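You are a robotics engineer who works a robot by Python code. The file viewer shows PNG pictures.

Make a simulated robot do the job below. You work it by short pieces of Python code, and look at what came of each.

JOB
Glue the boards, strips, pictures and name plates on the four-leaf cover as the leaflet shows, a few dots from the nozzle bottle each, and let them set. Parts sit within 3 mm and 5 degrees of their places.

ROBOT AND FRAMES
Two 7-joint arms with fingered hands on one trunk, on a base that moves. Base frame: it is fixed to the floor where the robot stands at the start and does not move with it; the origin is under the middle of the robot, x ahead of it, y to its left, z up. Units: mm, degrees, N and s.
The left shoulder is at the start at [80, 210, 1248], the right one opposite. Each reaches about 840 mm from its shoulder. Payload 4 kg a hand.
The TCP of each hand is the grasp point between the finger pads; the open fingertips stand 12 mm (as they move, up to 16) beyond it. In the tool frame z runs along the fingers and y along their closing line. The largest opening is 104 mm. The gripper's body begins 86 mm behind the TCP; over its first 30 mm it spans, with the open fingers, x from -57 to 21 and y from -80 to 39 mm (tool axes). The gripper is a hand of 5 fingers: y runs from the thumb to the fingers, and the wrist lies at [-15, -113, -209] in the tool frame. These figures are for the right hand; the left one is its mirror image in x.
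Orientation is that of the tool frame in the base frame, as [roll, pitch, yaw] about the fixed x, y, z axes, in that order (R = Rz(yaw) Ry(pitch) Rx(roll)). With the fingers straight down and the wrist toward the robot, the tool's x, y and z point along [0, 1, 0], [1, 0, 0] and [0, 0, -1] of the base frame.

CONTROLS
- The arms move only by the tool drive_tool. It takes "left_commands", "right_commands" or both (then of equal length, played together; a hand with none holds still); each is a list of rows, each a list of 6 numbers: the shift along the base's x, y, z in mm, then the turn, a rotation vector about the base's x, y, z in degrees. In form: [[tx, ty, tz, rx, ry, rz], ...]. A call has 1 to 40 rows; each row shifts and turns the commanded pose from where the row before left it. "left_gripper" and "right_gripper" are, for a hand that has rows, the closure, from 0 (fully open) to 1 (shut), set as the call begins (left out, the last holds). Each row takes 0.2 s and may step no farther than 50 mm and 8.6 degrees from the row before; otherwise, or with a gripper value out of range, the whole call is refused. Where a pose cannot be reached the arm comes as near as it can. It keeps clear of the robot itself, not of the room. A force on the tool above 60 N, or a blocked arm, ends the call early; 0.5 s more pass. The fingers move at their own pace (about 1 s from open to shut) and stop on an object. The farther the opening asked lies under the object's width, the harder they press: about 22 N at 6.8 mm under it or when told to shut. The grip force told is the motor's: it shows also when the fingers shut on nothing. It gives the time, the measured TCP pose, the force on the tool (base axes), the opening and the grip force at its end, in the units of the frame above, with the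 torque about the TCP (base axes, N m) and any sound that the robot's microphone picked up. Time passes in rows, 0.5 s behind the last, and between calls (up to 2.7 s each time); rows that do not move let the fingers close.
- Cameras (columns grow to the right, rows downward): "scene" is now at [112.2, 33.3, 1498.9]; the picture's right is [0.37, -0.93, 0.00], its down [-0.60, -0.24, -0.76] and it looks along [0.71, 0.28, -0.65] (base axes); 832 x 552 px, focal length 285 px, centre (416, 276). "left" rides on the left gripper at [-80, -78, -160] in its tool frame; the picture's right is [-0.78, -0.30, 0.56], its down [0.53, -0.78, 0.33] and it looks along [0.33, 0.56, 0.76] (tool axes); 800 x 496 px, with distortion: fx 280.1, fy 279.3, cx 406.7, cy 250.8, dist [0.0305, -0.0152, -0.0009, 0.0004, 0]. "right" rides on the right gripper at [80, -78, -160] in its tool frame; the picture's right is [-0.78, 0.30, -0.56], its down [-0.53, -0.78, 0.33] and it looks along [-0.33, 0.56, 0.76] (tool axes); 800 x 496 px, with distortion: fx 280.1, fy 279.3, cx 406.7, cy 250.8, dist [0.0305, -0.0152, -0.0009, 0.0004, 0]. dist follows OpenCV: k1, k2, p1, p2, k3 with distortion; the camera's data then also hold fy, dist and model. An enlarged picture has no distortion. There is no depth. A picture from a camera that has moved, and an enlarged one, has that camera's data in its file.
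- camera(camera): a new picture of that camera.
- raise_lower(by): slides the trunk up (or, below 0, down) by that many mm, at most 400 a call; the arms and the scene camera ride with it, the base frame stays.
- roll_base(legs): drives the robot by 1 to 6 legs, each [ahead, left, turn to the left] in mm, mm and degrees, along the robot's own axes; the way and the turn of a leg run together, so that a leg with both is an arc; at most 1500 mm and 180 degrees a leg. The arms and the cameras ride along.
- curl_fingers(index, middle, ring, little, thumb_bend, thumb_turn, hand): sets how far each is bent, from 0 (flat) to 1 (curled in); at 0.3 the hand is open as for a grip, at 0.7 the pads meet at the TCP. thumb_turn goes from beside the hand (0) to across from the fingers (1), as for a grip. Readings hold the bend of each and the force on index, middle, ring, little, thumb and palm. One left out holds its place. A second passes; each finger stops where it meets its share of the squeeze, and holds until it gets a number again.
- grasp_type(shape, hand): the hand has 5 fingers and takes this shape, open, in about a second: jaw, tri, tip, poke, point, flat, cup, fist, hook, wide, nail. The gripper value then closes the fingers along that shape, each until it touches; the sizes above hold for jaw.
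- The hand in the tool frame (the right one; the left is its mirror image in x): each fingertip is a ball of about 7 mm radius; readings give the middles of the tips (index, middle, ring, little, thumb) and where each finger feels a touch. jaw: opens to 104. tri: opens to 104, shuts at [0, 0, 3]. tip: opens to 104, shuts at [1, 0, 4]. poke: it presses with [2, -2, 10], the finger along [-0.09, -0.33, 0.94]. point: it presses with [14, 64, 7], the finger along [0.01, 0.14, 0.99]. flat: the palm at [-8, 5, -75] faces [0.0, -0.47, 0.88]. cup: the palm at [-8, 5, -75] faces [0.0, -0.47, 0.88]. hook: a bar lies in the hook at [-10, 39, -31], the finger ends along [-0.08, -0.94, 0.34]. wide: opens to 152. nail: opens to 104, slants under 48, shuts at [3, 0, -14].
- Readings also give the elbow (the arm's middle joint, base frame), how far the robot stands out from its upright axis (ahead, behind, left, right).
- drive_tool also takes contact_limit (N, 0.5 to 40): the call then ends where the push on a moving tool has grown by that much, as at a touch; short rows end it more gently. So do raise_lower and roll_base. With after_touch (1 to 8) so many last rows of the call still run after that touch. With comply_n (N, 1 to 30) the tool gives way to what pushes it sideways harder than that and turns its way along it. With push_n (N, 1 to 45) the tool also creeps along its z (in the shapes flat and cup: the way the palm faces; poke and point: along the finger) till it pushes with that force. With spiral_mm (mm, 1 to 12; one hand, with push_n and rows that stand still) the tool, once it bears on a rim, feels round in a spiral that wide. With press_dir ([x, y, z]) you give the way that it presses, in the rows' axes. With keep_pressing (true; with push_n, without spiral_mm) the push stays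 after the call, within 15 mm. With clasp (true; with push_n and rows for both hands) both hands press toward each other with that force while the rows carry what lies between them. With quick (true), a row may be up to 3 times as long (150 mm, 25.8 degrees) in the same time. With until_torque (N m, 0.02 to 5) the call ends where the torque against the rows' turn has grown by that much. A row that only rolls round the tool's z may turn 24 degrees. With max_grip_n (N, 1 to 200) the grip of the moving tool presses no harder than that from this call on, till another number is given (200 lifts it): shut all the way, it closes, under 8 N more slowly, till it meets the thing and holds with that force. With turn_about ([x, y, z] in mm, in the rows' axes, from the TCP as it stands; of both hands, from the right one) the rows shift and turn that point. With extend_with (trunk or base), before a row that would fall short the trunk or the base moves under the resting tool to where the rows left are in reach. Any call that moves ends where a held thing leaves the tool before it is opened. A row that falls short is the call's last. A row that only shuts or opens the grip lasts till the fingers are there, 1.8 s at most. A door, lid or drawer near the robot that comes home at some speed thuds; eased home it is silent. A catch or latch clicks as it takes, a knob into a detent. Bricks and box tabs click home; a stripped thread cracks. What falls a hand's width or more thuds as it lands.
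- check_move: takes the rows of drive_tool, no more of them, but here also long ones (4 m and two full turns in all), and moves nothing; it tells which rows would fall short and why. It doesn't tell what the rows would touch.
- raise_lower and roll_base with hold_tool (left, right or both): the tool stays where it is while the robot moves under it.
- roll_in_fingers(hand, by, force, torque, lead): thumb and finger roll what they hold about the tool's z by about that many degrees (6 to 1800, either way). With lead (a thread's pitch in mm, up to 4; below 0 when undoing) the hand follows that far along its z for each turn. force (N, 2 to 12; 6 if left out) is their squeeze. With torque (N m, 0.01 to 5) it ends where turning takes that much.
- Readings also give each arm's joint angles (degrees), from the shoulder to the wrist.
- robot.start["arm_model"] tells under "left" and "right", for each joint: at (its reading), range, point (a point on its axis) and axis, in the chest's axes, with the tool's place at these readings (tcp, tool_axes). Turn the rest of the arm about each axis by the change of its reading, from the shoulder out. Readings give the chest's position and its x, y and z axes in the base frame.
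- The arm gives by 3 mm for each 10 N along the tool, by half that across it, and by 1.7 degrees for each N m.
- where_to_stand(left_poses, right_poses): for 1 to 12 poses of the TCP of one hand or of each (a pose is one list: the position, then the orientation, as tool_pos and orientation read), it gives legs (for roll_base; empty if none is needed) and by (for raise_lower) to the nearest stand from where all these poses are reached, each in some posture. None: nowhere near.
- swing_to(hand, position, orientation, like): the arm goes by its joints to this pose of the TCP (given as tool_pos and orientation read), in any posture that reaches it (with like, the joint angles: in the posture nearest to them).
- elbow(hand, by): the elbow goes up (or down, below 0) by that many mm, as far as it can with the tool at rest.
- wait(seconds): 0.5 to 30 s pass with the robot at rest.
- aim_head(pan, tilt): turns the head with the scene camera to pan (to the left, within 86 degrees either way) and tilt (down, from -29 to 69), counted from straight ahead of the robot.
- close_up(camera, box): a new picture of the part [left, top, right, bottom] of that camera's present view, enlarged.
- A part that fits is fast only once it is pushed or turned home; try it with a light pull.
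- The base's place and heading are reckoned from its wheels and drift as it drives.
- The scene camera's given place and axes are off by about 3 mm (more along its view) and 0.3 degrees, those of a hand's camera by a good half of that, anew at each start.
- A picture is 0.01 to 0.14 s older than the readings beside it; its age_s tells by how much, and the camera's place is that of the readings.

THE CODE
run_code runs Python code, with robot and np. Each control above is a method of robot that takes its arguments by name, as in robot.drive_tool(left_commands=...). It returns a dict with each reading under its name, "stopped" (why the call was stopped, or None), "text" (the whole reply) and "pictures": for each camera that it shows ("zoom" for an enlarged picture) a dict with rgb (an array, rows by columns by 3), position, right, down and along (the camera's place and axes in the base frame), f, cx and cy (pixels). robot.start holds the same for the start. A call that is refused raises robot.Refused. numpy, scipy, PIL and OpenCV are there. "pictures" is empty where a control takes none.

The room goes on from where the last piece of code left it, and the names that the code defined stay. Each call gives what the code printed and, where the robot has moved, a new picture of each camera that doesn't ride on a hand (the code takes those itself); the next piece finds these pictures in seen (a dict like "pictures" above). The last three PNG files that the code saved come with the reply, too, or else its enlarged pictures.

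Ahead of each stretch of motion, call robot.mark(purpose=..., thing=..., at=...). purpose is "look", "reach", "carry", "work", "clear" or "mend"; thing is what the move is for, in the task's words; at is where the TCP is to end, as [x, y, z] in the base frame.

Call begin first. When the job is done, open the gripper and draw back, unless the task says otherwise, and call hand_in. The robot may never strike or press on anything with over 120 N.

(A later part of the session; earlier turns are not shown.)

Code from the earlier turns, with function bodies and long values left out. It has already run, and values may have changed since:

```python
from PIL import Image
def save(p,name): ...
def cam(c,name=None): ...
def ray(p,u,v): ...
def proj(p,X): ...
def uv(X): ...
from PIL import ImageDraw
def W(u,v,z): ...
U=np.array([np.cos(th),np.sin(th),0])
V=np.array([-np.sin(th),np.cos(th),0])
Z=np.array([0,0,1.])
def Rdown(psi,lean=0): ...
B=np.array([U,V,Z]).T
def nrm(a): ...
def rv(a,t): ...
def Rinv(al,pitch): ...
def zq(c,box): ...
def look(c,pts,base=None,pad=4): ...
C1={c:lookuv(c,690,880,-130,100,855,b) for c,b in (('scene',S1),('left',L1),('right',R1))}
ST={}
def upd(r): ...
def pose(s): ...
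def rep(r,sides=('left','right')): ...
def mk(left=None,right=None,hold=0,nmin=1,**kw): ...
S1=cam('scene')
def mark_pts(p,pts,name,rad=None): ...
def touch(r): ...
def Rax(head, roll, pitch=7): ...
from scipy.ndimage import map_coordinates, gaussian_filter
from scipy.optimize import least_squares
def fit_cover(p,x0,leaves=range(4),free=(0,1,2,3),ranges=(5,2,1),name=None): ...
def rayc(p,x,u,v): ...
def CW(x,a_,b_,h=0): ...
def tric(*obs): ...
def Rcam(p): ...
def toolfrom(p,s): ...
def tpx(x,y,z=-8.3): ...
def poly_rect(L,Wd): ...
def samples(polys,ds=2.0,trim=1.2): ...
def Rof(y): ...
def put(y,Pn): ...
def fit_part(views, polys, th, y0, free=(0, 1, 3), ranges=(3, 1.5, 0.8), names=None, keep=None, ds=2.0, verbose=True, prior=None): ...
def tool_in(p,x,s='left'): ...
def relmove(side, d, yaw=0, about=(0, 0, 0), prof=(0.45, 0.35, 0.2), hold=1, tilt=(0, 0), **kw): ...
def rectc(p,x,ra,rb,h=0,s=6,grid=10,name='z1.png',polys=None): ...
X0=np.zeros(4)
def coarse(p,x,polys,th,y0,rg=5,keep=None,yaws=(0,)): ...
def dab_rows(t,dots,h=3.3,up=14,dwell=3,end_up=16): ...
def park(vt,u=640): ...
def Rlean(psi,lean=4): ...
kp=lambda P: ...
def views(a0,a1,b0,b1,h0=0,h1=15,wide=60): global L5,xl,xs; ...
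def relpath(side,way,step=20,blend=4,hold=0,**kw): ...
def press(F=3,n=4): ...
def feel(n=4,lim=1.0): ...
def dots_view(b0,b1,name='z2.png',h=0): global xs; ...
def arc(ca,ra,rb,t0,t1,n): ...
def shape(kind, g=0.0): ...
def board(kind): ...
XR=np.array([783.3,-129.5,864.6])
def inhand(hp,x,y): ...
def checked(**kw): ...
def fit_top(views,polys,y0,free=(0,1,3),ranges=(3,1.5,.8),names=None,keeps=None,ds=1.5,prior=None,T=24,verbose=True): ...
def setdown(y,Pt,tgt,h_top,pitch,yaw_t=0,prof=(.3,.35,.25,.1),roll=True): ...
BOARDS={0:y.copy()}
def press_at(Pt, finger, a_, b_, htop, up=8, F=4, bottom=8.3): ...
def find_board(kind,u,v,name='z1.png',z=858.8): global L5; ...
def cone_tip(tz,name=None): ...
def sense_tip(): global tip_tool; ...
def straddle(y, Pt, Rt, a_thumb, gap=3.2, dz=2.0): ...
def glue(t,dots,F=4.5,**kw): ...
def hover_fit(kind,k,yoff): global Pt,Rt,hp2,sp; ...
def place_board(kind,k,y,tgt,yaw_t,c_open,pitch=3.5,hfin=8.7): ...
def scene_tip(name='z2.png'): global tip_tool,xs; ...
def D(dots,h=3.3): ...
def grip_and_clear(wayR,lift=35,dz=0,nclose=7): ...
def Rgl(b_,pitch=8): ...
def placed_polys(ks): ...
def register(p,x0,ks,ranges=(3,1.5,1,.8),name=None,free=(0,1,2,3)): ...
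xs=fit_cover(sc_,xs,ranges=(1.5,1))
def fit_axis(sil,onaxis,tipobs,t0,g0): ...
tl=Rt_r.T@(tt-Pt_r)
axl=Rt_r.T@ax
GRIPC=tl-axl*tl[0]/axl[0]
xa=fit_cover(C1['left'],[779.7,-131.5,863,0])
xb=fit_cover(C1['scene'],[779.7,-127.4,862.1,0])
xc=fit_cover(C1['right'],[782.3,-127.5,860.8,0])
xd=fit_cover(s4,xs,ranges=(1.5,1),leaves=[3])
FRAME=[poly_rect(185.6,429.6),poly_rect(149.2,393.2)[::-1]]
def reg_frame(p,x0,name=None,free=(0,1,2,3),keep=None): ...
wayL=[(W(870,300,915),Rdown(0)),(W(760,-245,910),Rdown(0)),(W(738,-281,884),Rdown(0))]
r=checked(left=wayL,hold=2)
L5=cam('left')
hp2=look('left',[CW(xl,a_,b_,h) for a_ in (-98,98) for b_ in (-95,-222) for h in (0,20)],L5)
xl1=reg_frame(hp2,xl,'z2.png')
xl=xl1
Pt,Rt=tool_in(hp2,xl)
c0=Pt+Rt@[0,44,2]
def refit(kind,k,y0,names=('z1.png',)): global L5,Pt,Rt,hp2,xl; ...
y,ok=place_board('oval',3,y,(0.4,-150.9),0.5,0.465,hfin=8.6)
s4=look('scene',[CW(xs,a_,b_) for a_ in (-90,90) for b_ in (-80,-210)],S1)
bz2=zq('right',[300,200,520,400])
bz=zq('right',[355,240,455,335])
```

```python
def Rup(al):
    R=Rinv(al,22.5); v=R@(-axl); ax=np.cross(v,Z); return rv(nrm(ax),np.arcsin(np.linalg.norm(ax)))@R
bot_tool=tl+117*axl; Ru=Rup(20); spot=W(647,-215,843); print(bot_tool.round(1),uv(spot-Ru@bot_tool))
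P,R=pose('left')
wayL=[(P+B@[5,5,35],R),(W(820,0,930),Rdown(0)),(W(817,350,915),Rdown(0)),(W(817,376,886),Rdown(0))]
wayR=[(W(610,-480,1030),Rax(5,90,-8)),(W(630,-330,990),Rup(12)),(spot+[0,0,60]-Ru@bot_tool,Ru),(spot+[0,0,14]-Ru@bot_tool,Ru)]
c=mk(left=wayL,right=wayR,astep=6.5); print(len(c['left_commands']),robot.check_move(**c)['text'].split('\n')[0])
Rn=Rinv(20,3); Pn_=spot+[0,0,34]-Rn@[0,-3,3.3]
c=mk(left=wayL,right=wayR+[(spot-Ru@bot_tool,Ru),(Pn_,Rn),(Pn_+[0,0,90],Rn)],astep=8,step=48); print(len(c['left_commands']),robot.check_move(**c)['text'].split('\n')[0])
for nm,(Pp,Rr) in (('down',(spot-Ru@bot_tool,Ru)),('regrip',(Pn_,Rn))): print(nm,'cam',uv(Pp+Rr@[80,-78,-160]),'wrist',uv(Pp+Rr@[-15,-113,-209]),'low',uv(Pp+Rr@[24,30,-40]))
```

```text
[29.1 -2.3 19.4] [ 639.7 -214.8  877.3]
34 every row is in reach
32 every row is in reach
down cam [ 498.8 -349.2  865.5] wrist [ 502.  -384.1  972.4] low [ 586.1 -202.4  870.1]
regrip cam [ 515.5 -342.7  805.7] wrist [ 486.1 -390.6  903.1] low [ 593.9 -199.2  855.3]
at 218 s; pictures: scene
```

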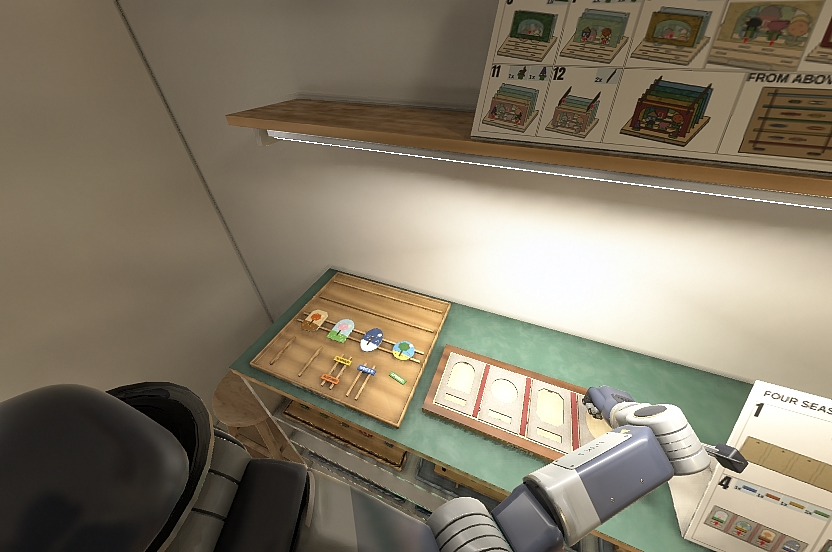

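```python
robot.mark(purpose='mend',thing='nozzle bottle, stand it up to grip it anew; left hand to the spring picture',at=(spot-Ru@bot_tool).tolist())
r=checked(left=wayL,right=wayR,left_gripper=0.175,astep=6.5,hold=2); touch(r)
bz=zq('right',[355,240,455,335]); save(bz,'z1.png')
sb=look('scene',[spot+B@[a_,b_,h] for a_ in (-50,40) for b_ in (-50,50) for h in (0,135)],S1)
P,R=pose('right'); mark_pts(sb,[P+R@tl,P+R@bot_tool,spot],'z2.png')
s4=look('scene',[CW(xs,a_,b_) for a_ in (-90,90) for b_ in (-80,-210)],S1); save(s4,'z3.png')
```

```text
t 226.1 stopped: None 
  left uvz [817.2 378.2 882.3] ori [-180.0, 0.1, 99.3] F [0.1, 0.0, -0.4] w 86.1 gf 0.1 ff [0.0, 0.1, 0.0, 0.0, 0.0, 0.0]
     tips [[-8.6, 50.1, 4.1], [7.8, 49.7, 3.9], [25.4, -7.5, -55.2], [35.6, -8.2, -61.9], [0.1, -51.8, 3.0]] q [-3, 38, 57, 83, -2, -83, -55]
  right uvz [ 640.1 -214.9  890.6] ori [-179.0, 67.5, -149.7] F [0.8, -0.7, -1.7] w 30.1 gf 4.3 ff [1.3, 3.1, 0.2, 0.0, 4.5, 0.0]
     tips [[9.0, 19.8, 4.0], [-7.8, 19.8, 4.2], [-25.1, -5.0, -62.6], [-36.3, -5.3, -69.2], [-0.9, -27.6, 3.3]] q [-41, -44, 45, 108, -72, 59, 8]
['right_touch: [[7.8, 14.3, 4.6], [-8.9, 16.7, 3.9], -, -, [-1.3, -20.7, 4.2]]']
at 226 s; pictures: scene, z1.png, z2.png, z3.png
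```

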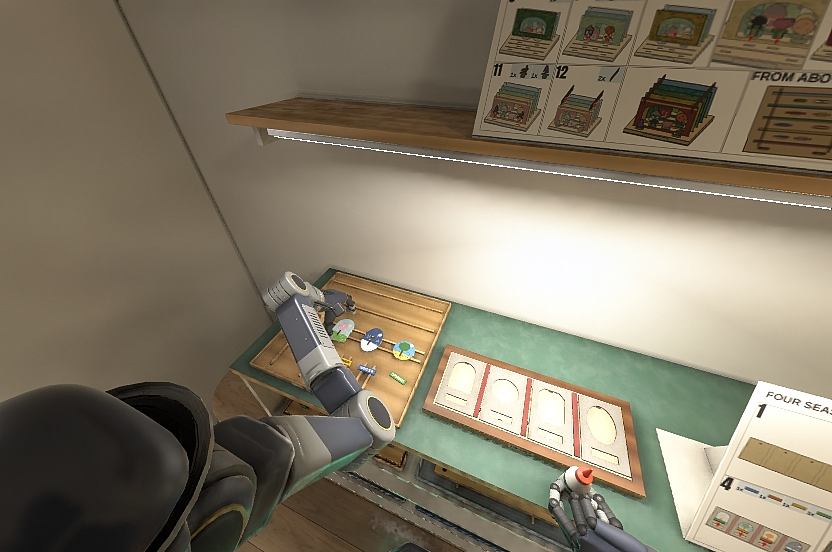

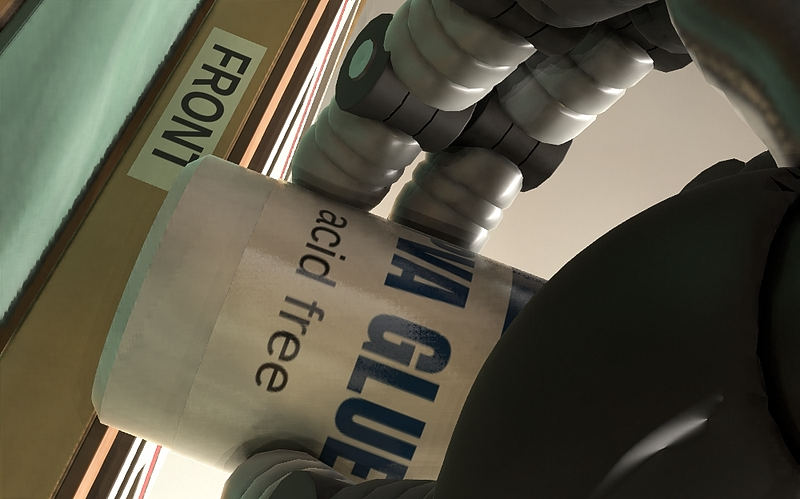

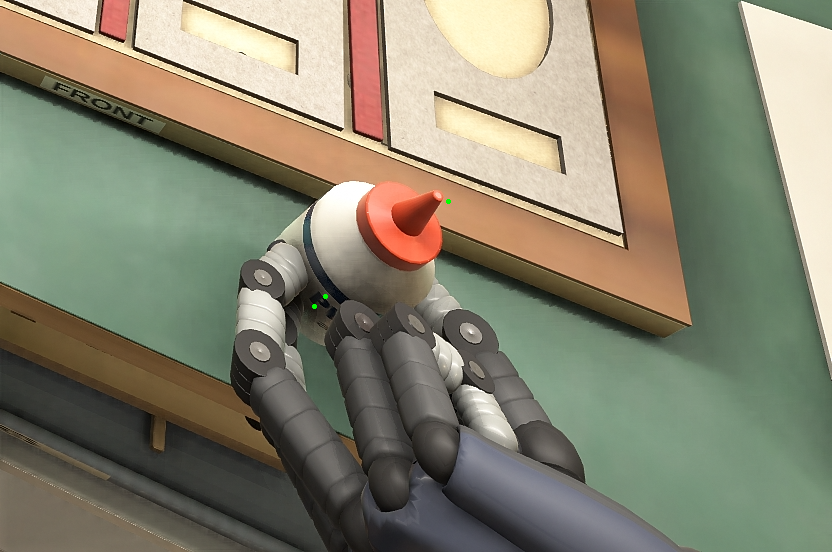

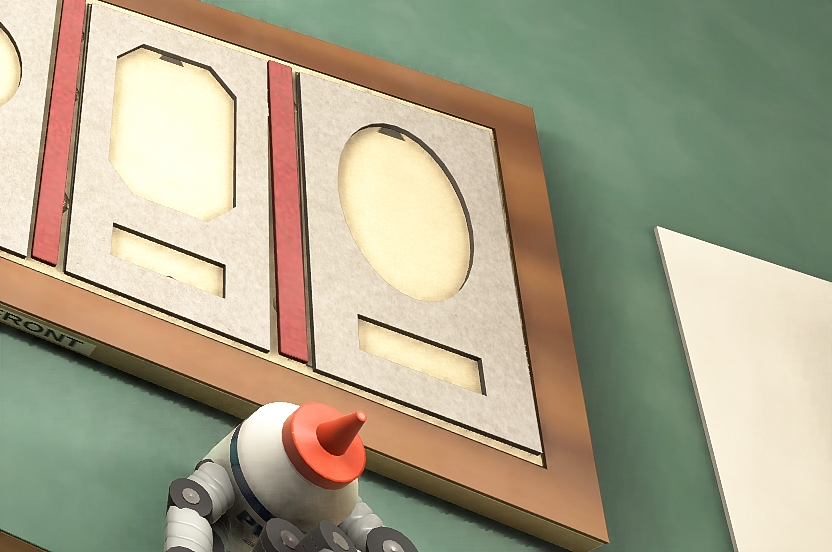

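```python
r=robot.drive_tool(right_commands=[[0,0,-4,0,0,0]]*2+[[0,0,-1.3,0,0,0]]*9,contact_limit=1.5); rep(r,['right'])
bz=zq('right',[300,220,480,380]); save(bz,'z1.png')
```

```text
t 228.5 stopped: None 
  right uvz [ 641.6 -212.8  871.3] ori [-179.0, 67.5, -149.7] F [-0.4, 0.3, -0.1] w 29.7 gf 4.3 ff [1.7, 3.0, 0.1, 0.1, 4.8, 0.2]
     tips [[9.0, 19.8, 4.0], [-7.8, 19.8, 4.2], [-25.1, -5.0, -62.6], [-36.3, -5.3, -69.2], [-0.1, -26.5, 2.3]] q [-41, -43, 43, 105, -72, 59, 4]
at 228 s; pictures: scene, z1.png
```

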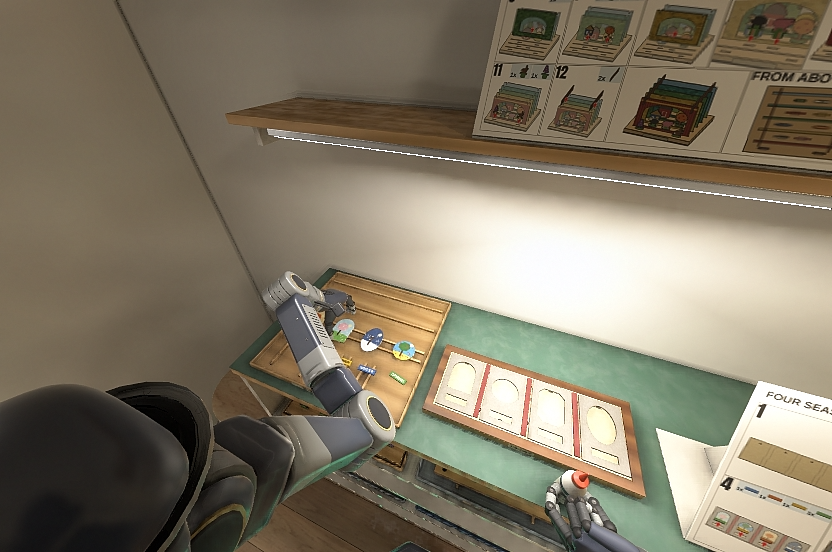

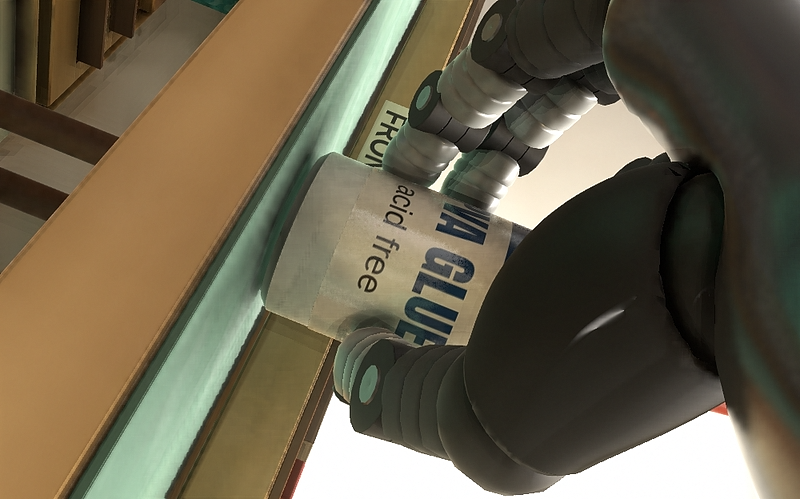

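```python
bz=zq('right',[355,240,455,335]); save(bz,'z1.png')
r=robot.wait(seconds=0.6); upd(r); print([l for l in r['text'].split('\n') if 'right' in l and ('force' in l or 'touch' in l)])
bq=zq('right',[335,255,395,325]); save(bq,'z2.png')
```

```text
['right_wrist_force: [0.1, 0.0, -1.3]', 'right_mean force: [-0.12, 0.14, -0.65]', 'right_finger_force: 4.8', 'right_finger forces: [1.7, 3.0, 0.1, 0.0, 4.7, 0.0]', 'right_touch: [[7.6, 14.7, 4.7], [-9.0, 17.2, 4.4], -, -, [-0.4, -20.5, 3.6]]']
at 229 s; pictures: scene, z1.png, z2.png
```

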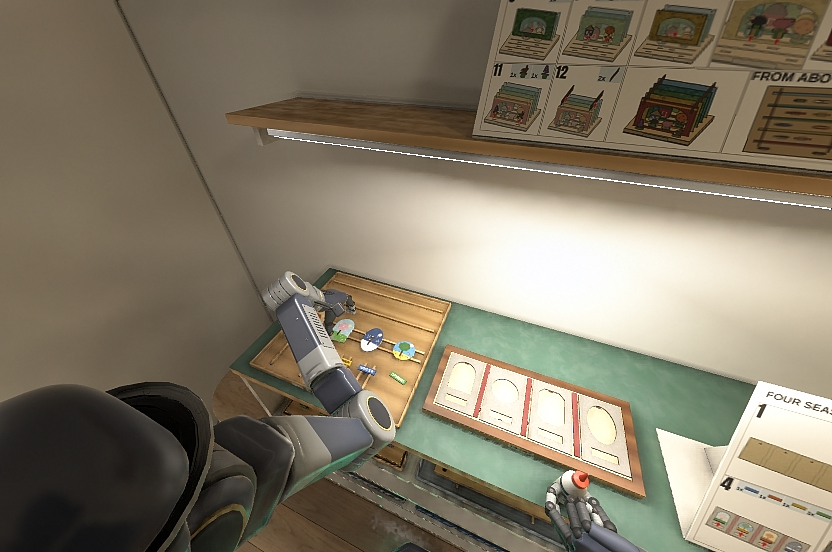

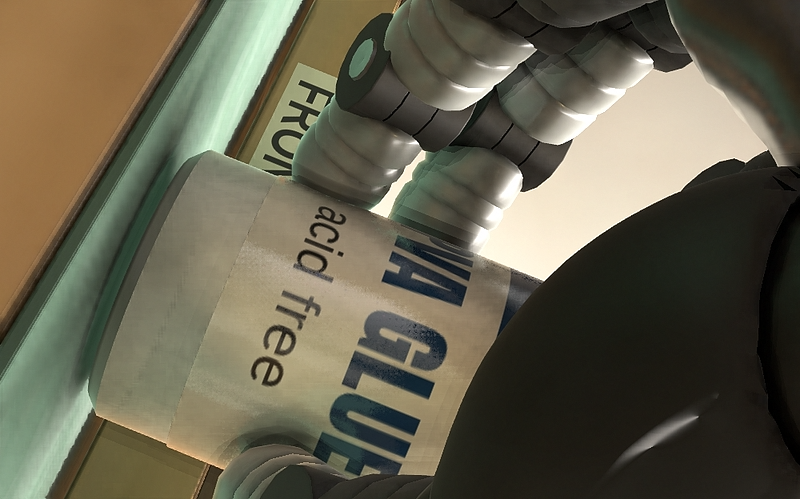

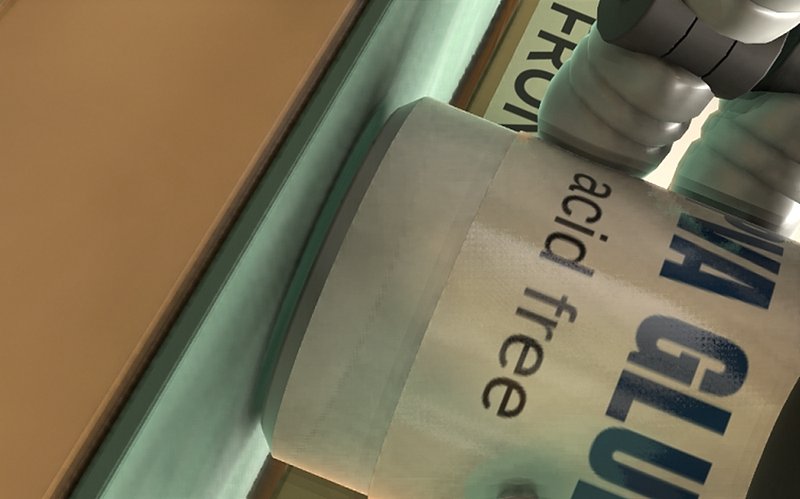

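```python
r=robot.drive_tool(right_commands=[[0,0,-0.9,0,0,0]]*6,contact_limit=1.2); rep(r,['right'])
bq=zq('right',[335,255,395,325]); save(bq,'z2.png')
```

```text
t 230.5 stopped: stopped in row 5 (right hand): the force on the tool changed by as much as was asked; the commanded pose now lies on the row's line, as far along as the tool got 
  right uvz [ 639.7 -215.4  869.7] ori [-179.0, 67.5, -149.7] F [0.0, 0.3, -0.4] w 29.7 gf 4.2 ff [1.8, 2.9, 0.1, 0.0, 4.9, 0.1]
     tips [[9.0, 19.8, 4.0], [-7.8, 19.8, 4.2], [-25.1, -5.0, -62.6], [-36.3, -5.3, -69.2], [-0.1, -26.5, 2.3]] q [-41, -43, 43, 104, -72, 59, 4]
at 230 s; pictures: scene, z2.png
```

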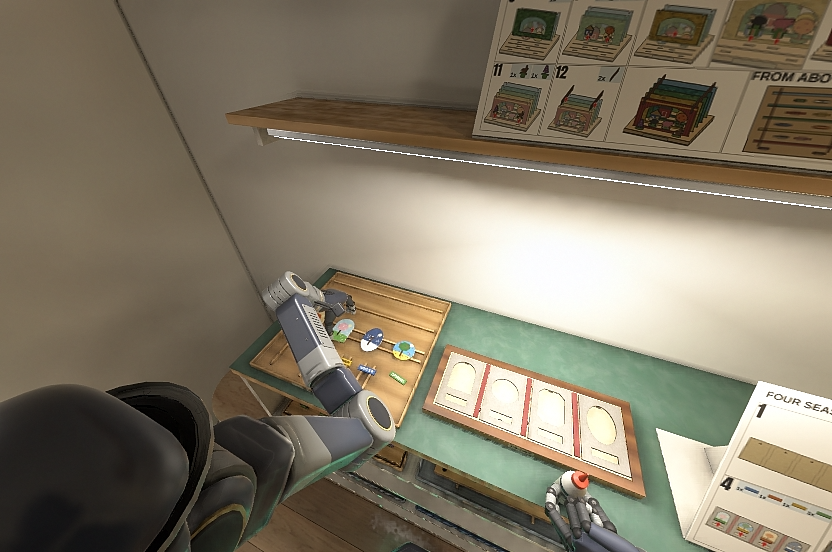

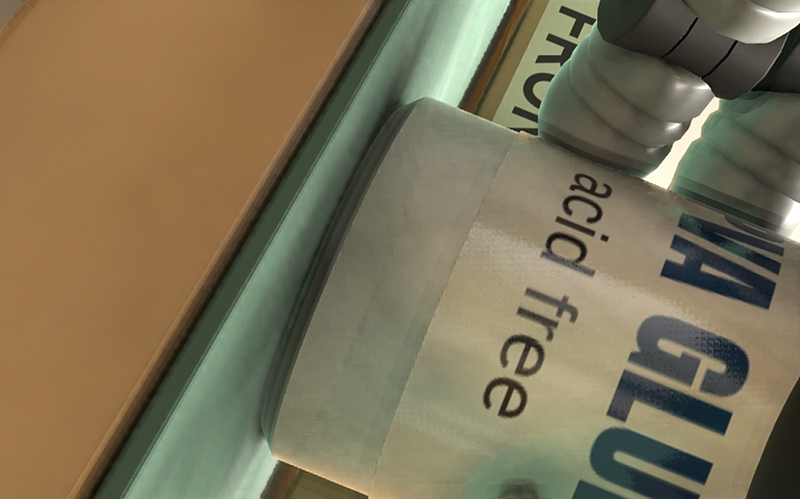

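```python
S2=cam('scene','z1.png'); R5=cam('right','z2.png')
sp=look('scene',[W(u,v,z) for u in (610,690) for v in (-260,-170) for z in (835,965)],S2); save(sp,'z3.png')
print(axl, Ru.round(3))
P,R=pose('right'); print(uv(P), B.T@R)
```

```text
[0.92374651 0.01086411 0.38282042] [[-0.329 -0.491  0.807]
 [-0.197  0.871  0.45 ]
 [-0.924 -0.011 -0.383]]
[ 639.7 -215.4  869.7] [[-0.35750457 -0.34162063  0.86918688]
 [-0.13651772  0.93981421  0.31322862]
 [-0.92387953 -0.00667875 -0.38262515]]
at 230 s; pictures: z1.png, z2.png, z3.png
```

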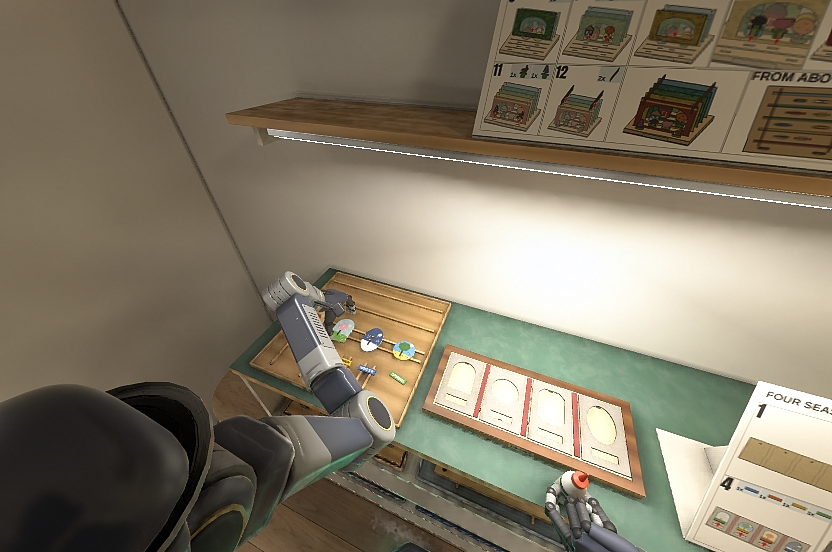

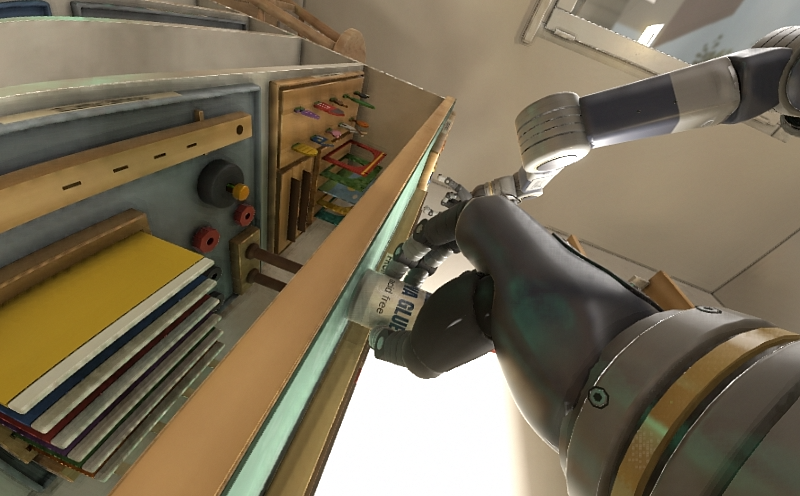

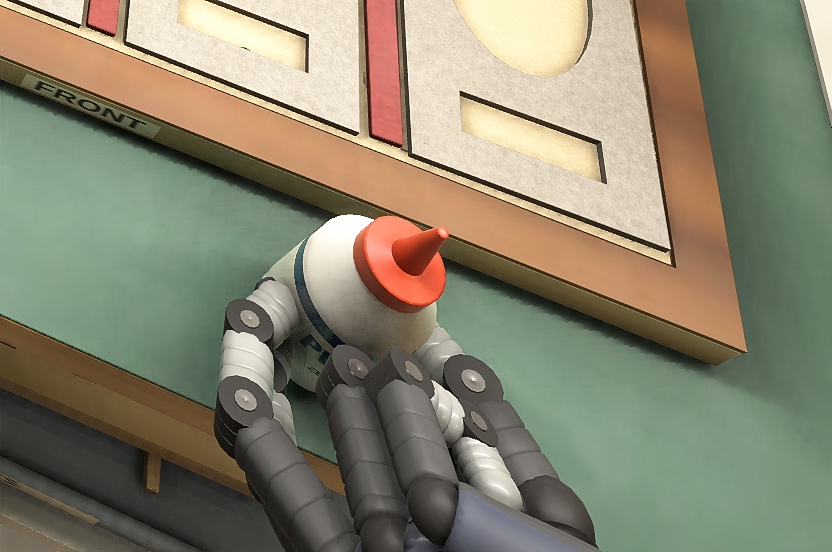

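```python
P,R=pose('right'); axp=P+R@GRIPC; print(uv(axp))
Rn=Rinv(20,3); Pn_=axp-Rn@np.array([0,-3.0,3.8]); Pn_[2]=870.0; print(uv(Pn_))
c=mk(right=[(Pn_,Rn)],astep=5)['right_commands']; rows=[[0]*6]*3+c+[[0]*6]
print(robot.check_move(right_commands=rows)['text'].split('\n')[0],len(rows))
robot.mark(purpose='mend',thing='nozzle bottle (new grip after it crept)',at=Pn_.tolist())
r=robot.drive_tool(right_commands=rows,right_gripper=0.47); rep(r,['right'])
R5=cam('right','z2.png')
sp=look('scene',[W(u,v,z) for u in (610,690) for v in (-260,-170) for z in (835,965)],S2); save(sp,'z3.png')
```

```text
[ 647.  -215.6  866.9]
[ 642.4 -214.1  870. ]
every row is in reach 10
t 233.9 stopped: None 
  right uvz [ 643.2 -212.   868.9] ori [-177.6, 87.0, -148.3] F [-0.2, -0.1, 0.0] w 55.8 gf 0.1 ff [0.0, 0.0, 0.0, 0.0, 0.0, 0.0]
     tips [[8.0, 35.0, 4.5], [-7.9, 34.6, 4.1], [-24.9, -6.5, -56.3], [-35.7, -8.0, -62.5], [0.9, -34.9, 2.9]] q [-31, -36, 39, 91, -59, 71, -26]
at 234 s; pictures: scene, z2.png, z3.png
```

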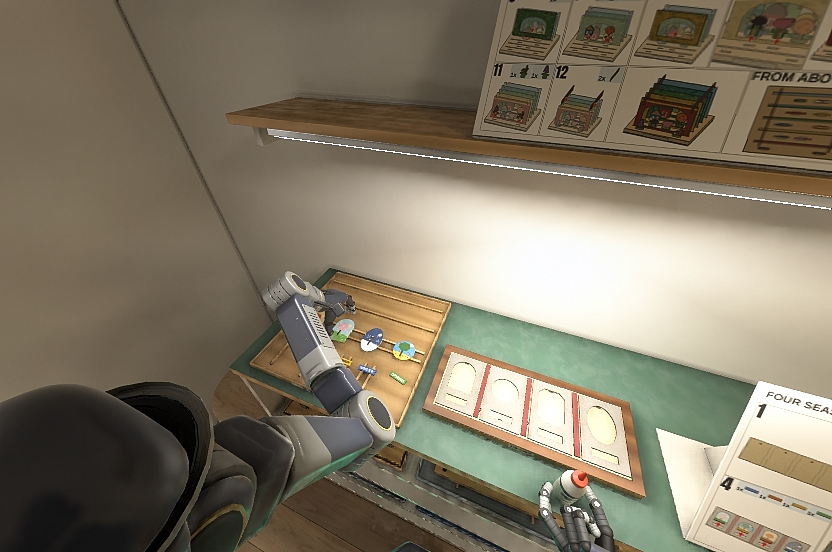

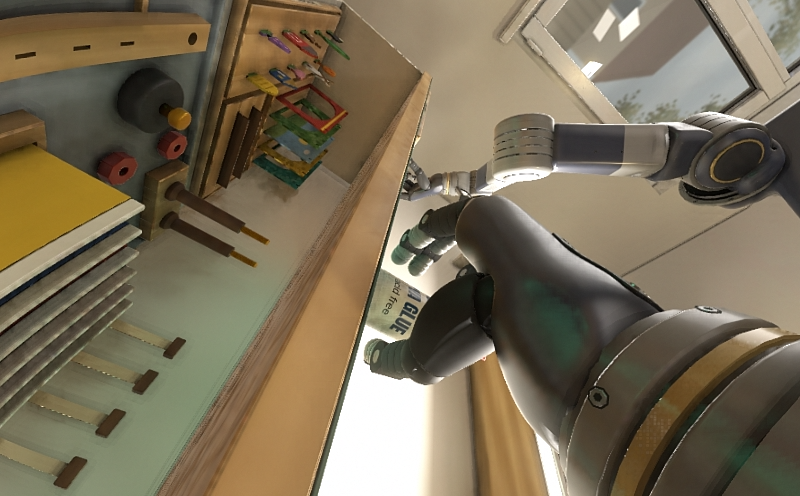

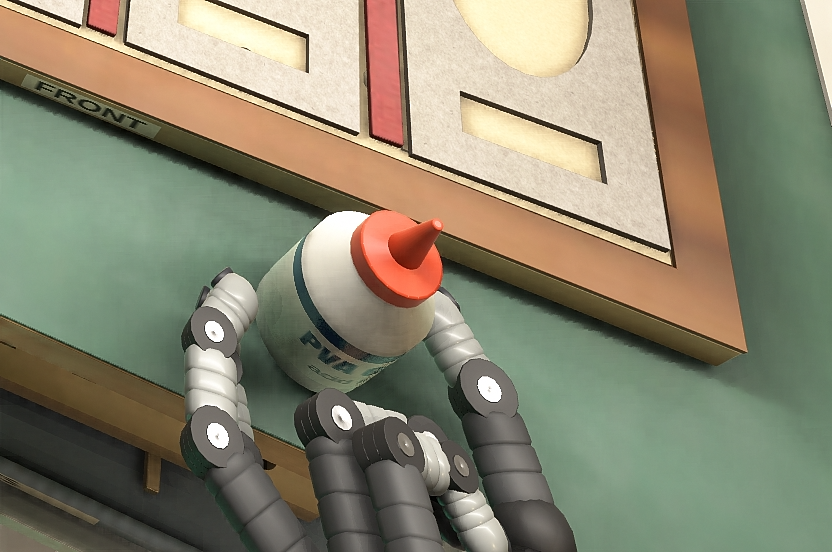

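```python
tz=zq('right',[350,235,450,360]); save(tz,'z1.png')
# overlay of a model bottle in both cameras
def ov_bottle(p,c0,name,off=np.zeros(3),zf=835.5):
    I=Image.fromarray(np.asarray(p['rgb']).astype(np.uint8)); d=ImageDraw.Draw(I)
    for hh,rr in ((0,19),(20,19),(35,19),(50,19),(75,19),(117.5,1.3)):
        cc=proj(p,[W(c0[0]+rr*np.cos(t)+off[0],c0[1]+rr*np.sin(t)+off[1],zf+hh+off[2]) for t in np.linspace(0,2*np.pi,60)]); d.line([tuple(x) for x in cc],fill=(0,255,0))
    for tp in ST['right_fingertips']:
        P,R=pose('right'); q=proj(p,P+R@np.array(tp)+B@off)[0]; d.ellipse([q[0]-3,q[1]-3,q[0]+3,q[1]+3],fill=(255,0,255))
    I.save(name)
ov_bottle(tz,(647,-215),'z1.png'); ov_bottle(sp,(647,-215),'z3.png',off=xs[:3]-XR)
print(toolfrom(tz,'right')[0],pose('right')[0])
```

```text
[ 668.52474513 -104.69197511  870.16108171] [ 669.2 -104.1  868.9]
at 234 s; pictures: z1.png, z3.png
```

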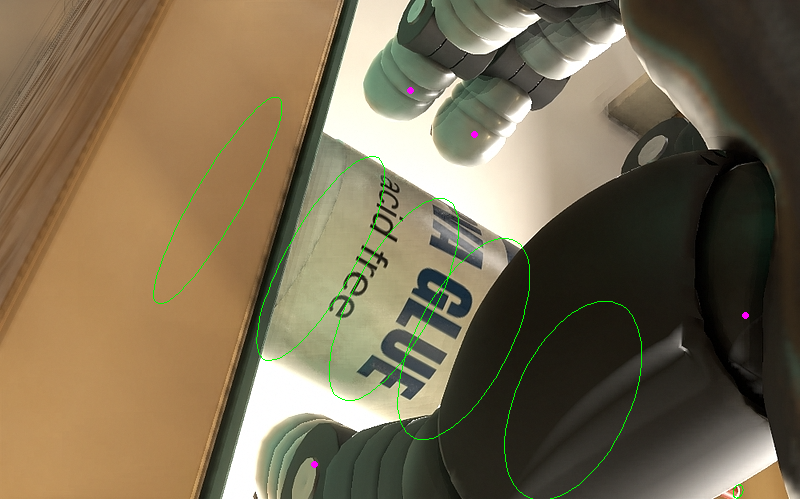

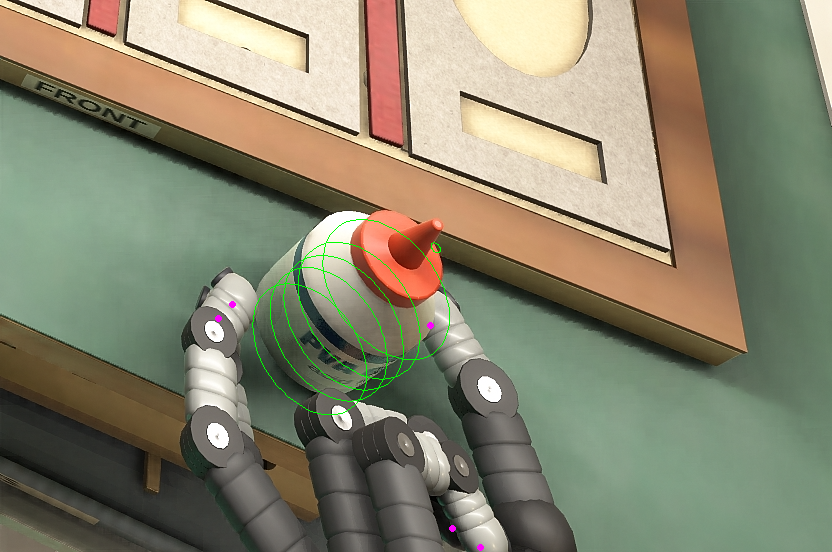

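```python
S3=cam('scene'); print(np.array(S3['position'])-S1['position'],np.array(S3['along'])-S1['along'])
spb=look('scene',[CW(xs,a_,b_,0) for a_ in (-85,85) for b_ in (-200,100)],S3)
x_=register(spb,xs,[1,2,3],name='z2.png',free=(0,1,3)); x_=register(spb,xs,[1,2,3],name='z2.png')
sp=look('scene',[W(u,v,z) for u in (610,690) for v in (-260,-170) for z in (835,965)],S3)
for hh in (951,953,955):
    o,d=rayc(sp,x_,437,224); t=o+d*(hh-XR[2]-o[2])/d[2]; print(hh,t+XR)
print(o,d)
def edge_pts(p,pts): return [ray(p,*q) for q in pts]
Pc,Rc=toolfrom(tz,'right'); P,R=pose('right')
sil=[ray(tz,*q) for q in ((328,134),(400,181),(500,245),(262,361),(330,389),(398,417))]
def res(z):
    c0=W(z[0],z[1],870); return [abs((o-c0)@nrm(np.cross(d,Z)))-19 for o,d in sil]
s=least_squares(res,[647,-215]); print(s.x,s.fun.round(2),'tool',Rc.T@(W(*s.x,870)-Pc))
```

```text
[-0.5 -2.3 -1.6] [0.0002 0.001  0.0008]
reg [ 7.8051e+02 -1.2768e+02  8.6074e+02  3.0000e-02]
reg [ 7.7960e+02 -1.2732e+02  8.6250e+02  5.0000e-02]
951 [ 654.44119547 -215.72605249  951.        ]
953 [ 653.56382797 -214.97622382  953.        ]
955 [ 652.68646046 -214.22639515  955.        ]
[-369.43384263  119.37771138  634.80197816] [ 0.37995817 -0.32472542 -0.86613231]
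[ 654.95112608 -207.89000666] [ 0.53 -0.01 -0.6   1.11 -0.01 -1.18] tool [-0.50721821  0.0486419  13.30763796]
at 234 s; pictures: z2.png
```

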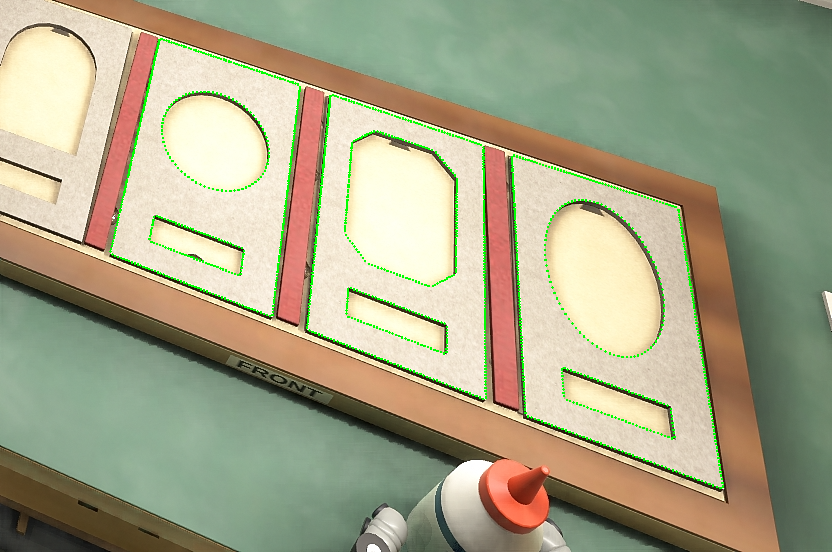

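```python
g=gaussian_filter(np.asarray(tz['rgb']).astype(float).mean(2),1.0)
E=[]
for x0,y0 in [(x,134+(x-328)*(245-134)/(500-328)) for x in range(335,490,12)]+[(x,361+(x-262)*(418-361)/(398-262)) for x in range(270,385,10)]:
    ys=np.arange(y0-12,y0+12,.25); v=map_coordinates(g,[ys-.5,np.full(len(ys),x0-.5)],order=1); gr=np.abs(v[8:]-v[:-8]); j=gr.argmax(); E.append((x0,ys[j+4],gr[j]))
E=np.array(E); print(E.round(1).tolist())
sil=[ray(tz,x,y) for x,y,_ in E]
def res(z):
    c0=W(z[0],z[1],870); ax=nrm(Z+z[2]*nrm(U-V)); return [abs((o-c0)@nrm(np.cross(d,ax)))-19 for o,d in sil]
s=least_squares(res,[647,-215,0],loss='soft_l1',f_scale=.1); print(s.x,s.fun.round(2),'tool',Rc.T@(W(*s.x[:2],870)-Pc))
sp2=look('scene',[W(u,v,z) for u in (625,675) for v in (-255,-170) for z in (860,885)],S3)
I=Image.fromarray(np.asarray(sp2['rgb']).astype(np.uint8)); d=ImageDraw.Draw(I)
for tp,rad in zip(np.array(ST['right_fingertips'])[[0,1,4]],(7,7,8.3)):
    X=CW(x_,*(uv(P+R@tp)-XR)); o=np.array(sp2['position']); ax=nrm(X-o); e1=nrm(np.cross(ax,Z)); e2=np.cross(ax,e1)
    cc=proj(sp2,[X+rad*(np.cos(t)*e1+np.sin(t)*e2) for t in np.linspace(0,2*np.pi,40)]); d.line([tuple(x) for x in cc],fill=(255,0,255))
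for hh,rr in ((0,19),(35,19),(117.5,1.3)):
    cc=proj(sp2,[CW(x_,*(np.array([s.x[0]+rr*np.cos(t),s.x[1]+rr*np.sin(t),835.5+hh])-XR)) for t in np.linspace(0,2*np.pi,60)]); d.line([tuple(x) for x in cc],fill=(0,255,0))
I.save('z3.png')
```

```text
[[335.0, 138.5, 70.8], [347.0, 144.5, 60.4], [359.0, 151.5, 61.8], [371.0, 158.5, 59.2], [383.0, 166.5, 58.2], [395.0, 173.5, 62.6], [407.0, 180.5, 63.5], [419.0, 187.5, 66.7], [431.0, 194.5, 68.4], [443.0, 201.5, 58.2], [455.0, 209.5, 87.0], [467.0, 216.5, 78.3], [479.0, 229.4, 49.0], [270.0, 358.4, 18.4], [280.0, 363.5, 16.6], [290.0, 368.5, 16.5], [300.0, 373.4, 17.4], [310.0, 378.4, 18.0], [320.0, 383.6, 18.1], [330.0, 388.5, 16.7], [340.0, 393.4, 17.5], [350.0, 394.6, 15.1], [360.0, 400.3, 13.8], [370.0, 405.5, 11.7], [380.0, 410.5, 10.5]]
[ 6.52229680e+02 -2.09879169e+02 -1.28194518e-02] [-0.03  0.12  0.13  0.14 -0.01 -0.    0.    0.01  0.02  0.02 -0.13 -0.12
 -1.06  0.08  0.09  0.08  0.06  0.04  0.06  0.04  0.02 -0.56 -0.47 -0.45
 -0.47] tool [-0.34242525 -0.89388186 10.07520815]
at 234 s; pictures: z3.png
```

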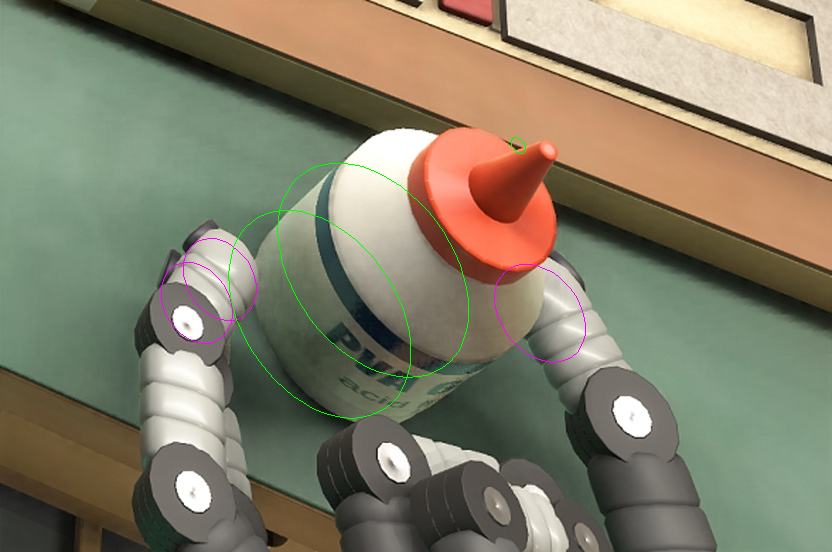

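```python
tz2=zq('right',[455,335,515,385]); save(tz2,'z1.png')
tz3=zq('right',[300,100,480,460]); save(tz3,'z2.png')
sp3=look('scene',[W(u,v,836) for u in (590,620) for v in (-200,0)],S3); save(sp3,'z3.png')
```

```text
at 234 s; pictures: z1.png, z2.png, z3.png
```

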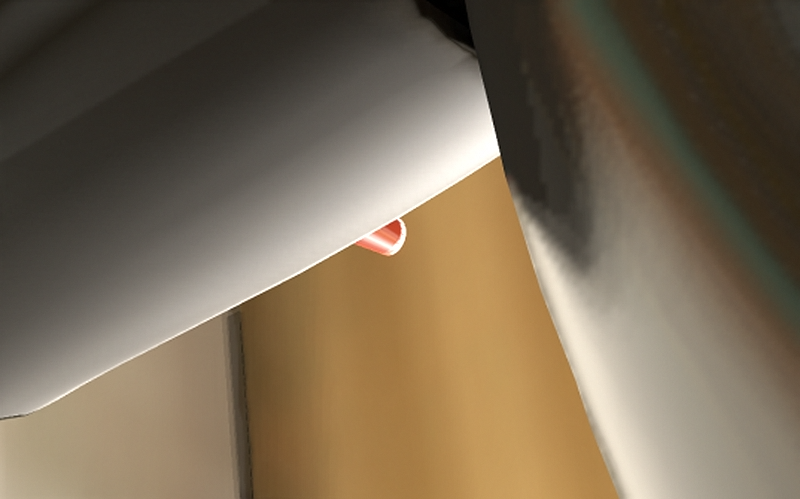

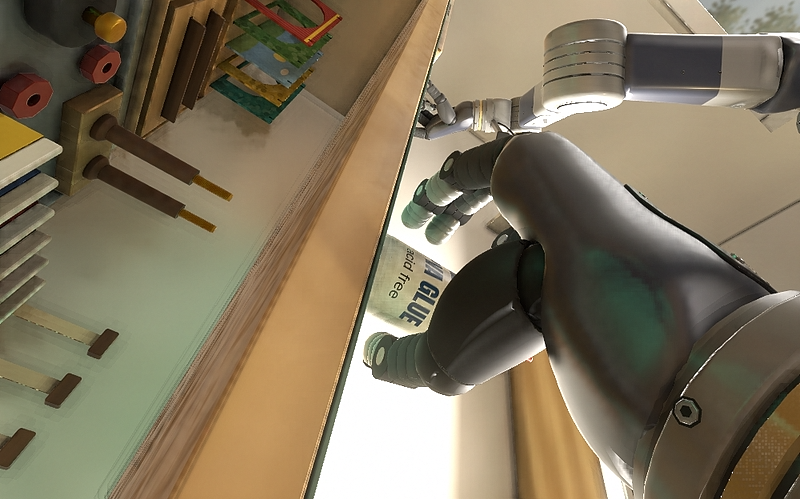

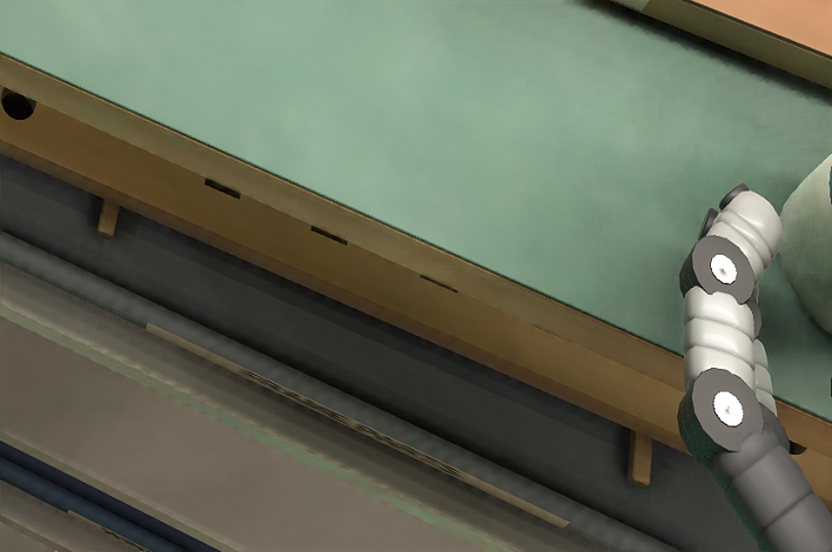

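```python
xR=np.array([*XR,0])
t,e=tric((tz2,xR,(398,237)),(sp2,x_,(548,150))); print('tip',t+XR,e,'tool',Rc.T@(B@(t+XR)-Pc),R.T@(B@(t+XR)-P))
# bench edge
o1,d1=rayc(tz3,xR,384,243); o1b,d1b=rayc(tz3,xR,313,497)
o2,d2=rayc(sp3,x_,10,57); o2b,d2b=rayc(sp3,x_,670,350)
n1=nrm(np.cross(d1,d1b)); n2=nrm(np.cross(d2,d2b))
for vv in (-100,-215):
    X=np.linalg.solve(np.array([n1,n2,[0,1,0]]),[n1@o1,n2@o2,vv-XR[1]]); print(X+XR)
```

```text
tip [ 651.15110747 -212.53726361  957.43488065] [0.9, 0.9] tool [-87.56124116  -3.24287142   3.76407911] [-88.78730722  -3.40208173   2.64300127]
[ 614.80200535 -100.          838.12664207]
[ 614.96377685 -215.          837.72942463]
at 234 s; pictures: none, as the robot has not moved
```

```python
d=R@np.array([0,0,4.4]); d[2]=1.5
robot.mark(purpose='mend',thing='nozzle bottle (new grip)',at=(P+d).tolist())
r=robot.drive_tool(right_commands=[list(d*.6)+[0,0,0],list(d*.4)+[0,0,0],[0]*6],right_gripper=0.55); rep(r,['right'])
tz2=zq('right',[455,335,515,385]); save(tz2,'z1.png')
sp2=look('scene',[W(u,v,z) for u in (625,675) for v in (-255,-170) for z in (860,885)],S3); save(sp2,'z2.png')
```

```text
t 234.9 stopped: None 
  right uvz [ 647.  -211.5  870.3] ori [-177.7, 86.9, -148.4] F [-0.5, -0.3, -0.6] w 47.5 gf 0.1 ff [0.0, 0.0, 0.0, 0.0, 0.0, 0.1]
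     tips [[8.4, 31.0, 4.2], [-8.5, 31.2, 3.8], [-24.8, -6.5, -55.6], [-35.7, -8.0, -62.5], [0.2, -30.9, 2.5]] q [-32, -36, 39, 91, -59, 70, -25]
at 235 s; pictures: scene, z1.png, z2.png
```

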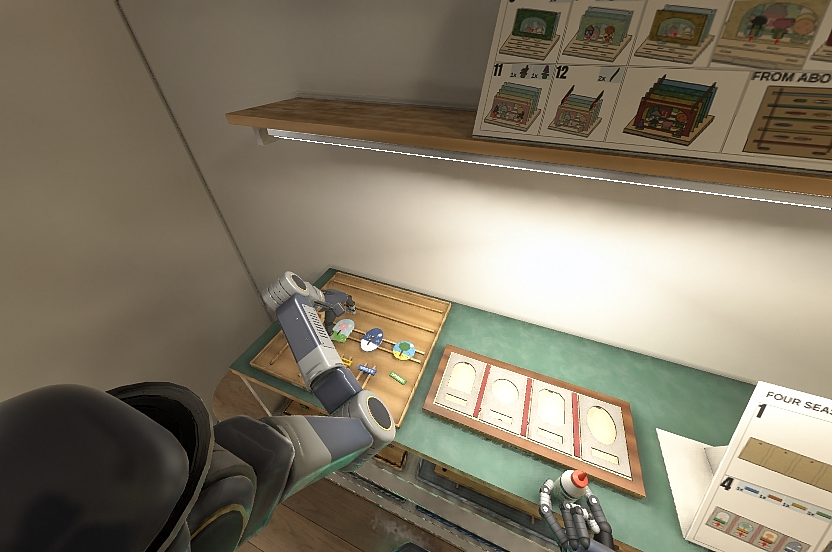

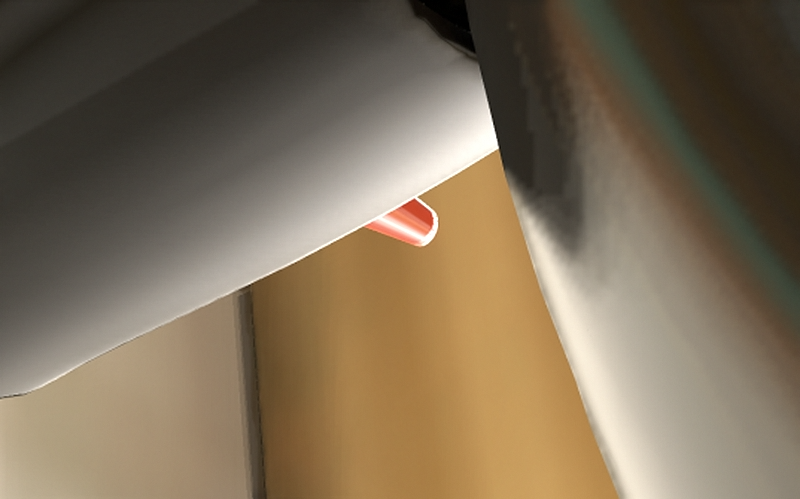

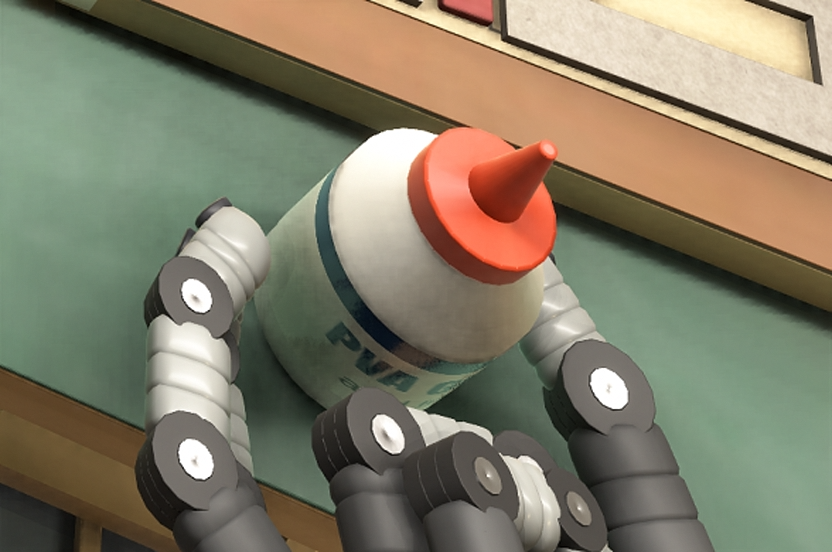

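```python
r=robot.drive_tool(right_commands=[[0]*6]*6,right_gripper=1.0,max_grip_n=5); rep(r,['right']); touch(r)
tz2=zq('right',[455,335,515,385]); save(tz2,'z1.png')
sp2=look('scene',[W(u,v,z) for u in (625,675) for v in (-255,-170) for z in (860,885)],S3); save(sp2,'z2.png')
```

```text
t 237.2 stopped: None 
  right uvz [ 646.9 -211.4  870.4] ori [-177.7, 86.9, -148.4] F [-1.1, 1.1, 1.0] w 33.1 gf 4.6 ff [2.7, 2.7, 0.0, 0.0, 5.0, 0.0]
     tips [[8.3, 23.1, 3.6], [-7.5, 22.9, 4.3], [-24.6, -6.7, -64.5], [-35.8, -6.0, -68.8], [0.2, -24.9, 2.6]] q [-32, -36, 39, 91, -59, 70, -25]
['right_touch: [[8.7, 18.1, 2.7], [-7.8, 18.2, 2.8], -, -, [-0.5, -19.9, 1.2]]']
at 237 s; pictures: scene, z1.png, z2.png
```

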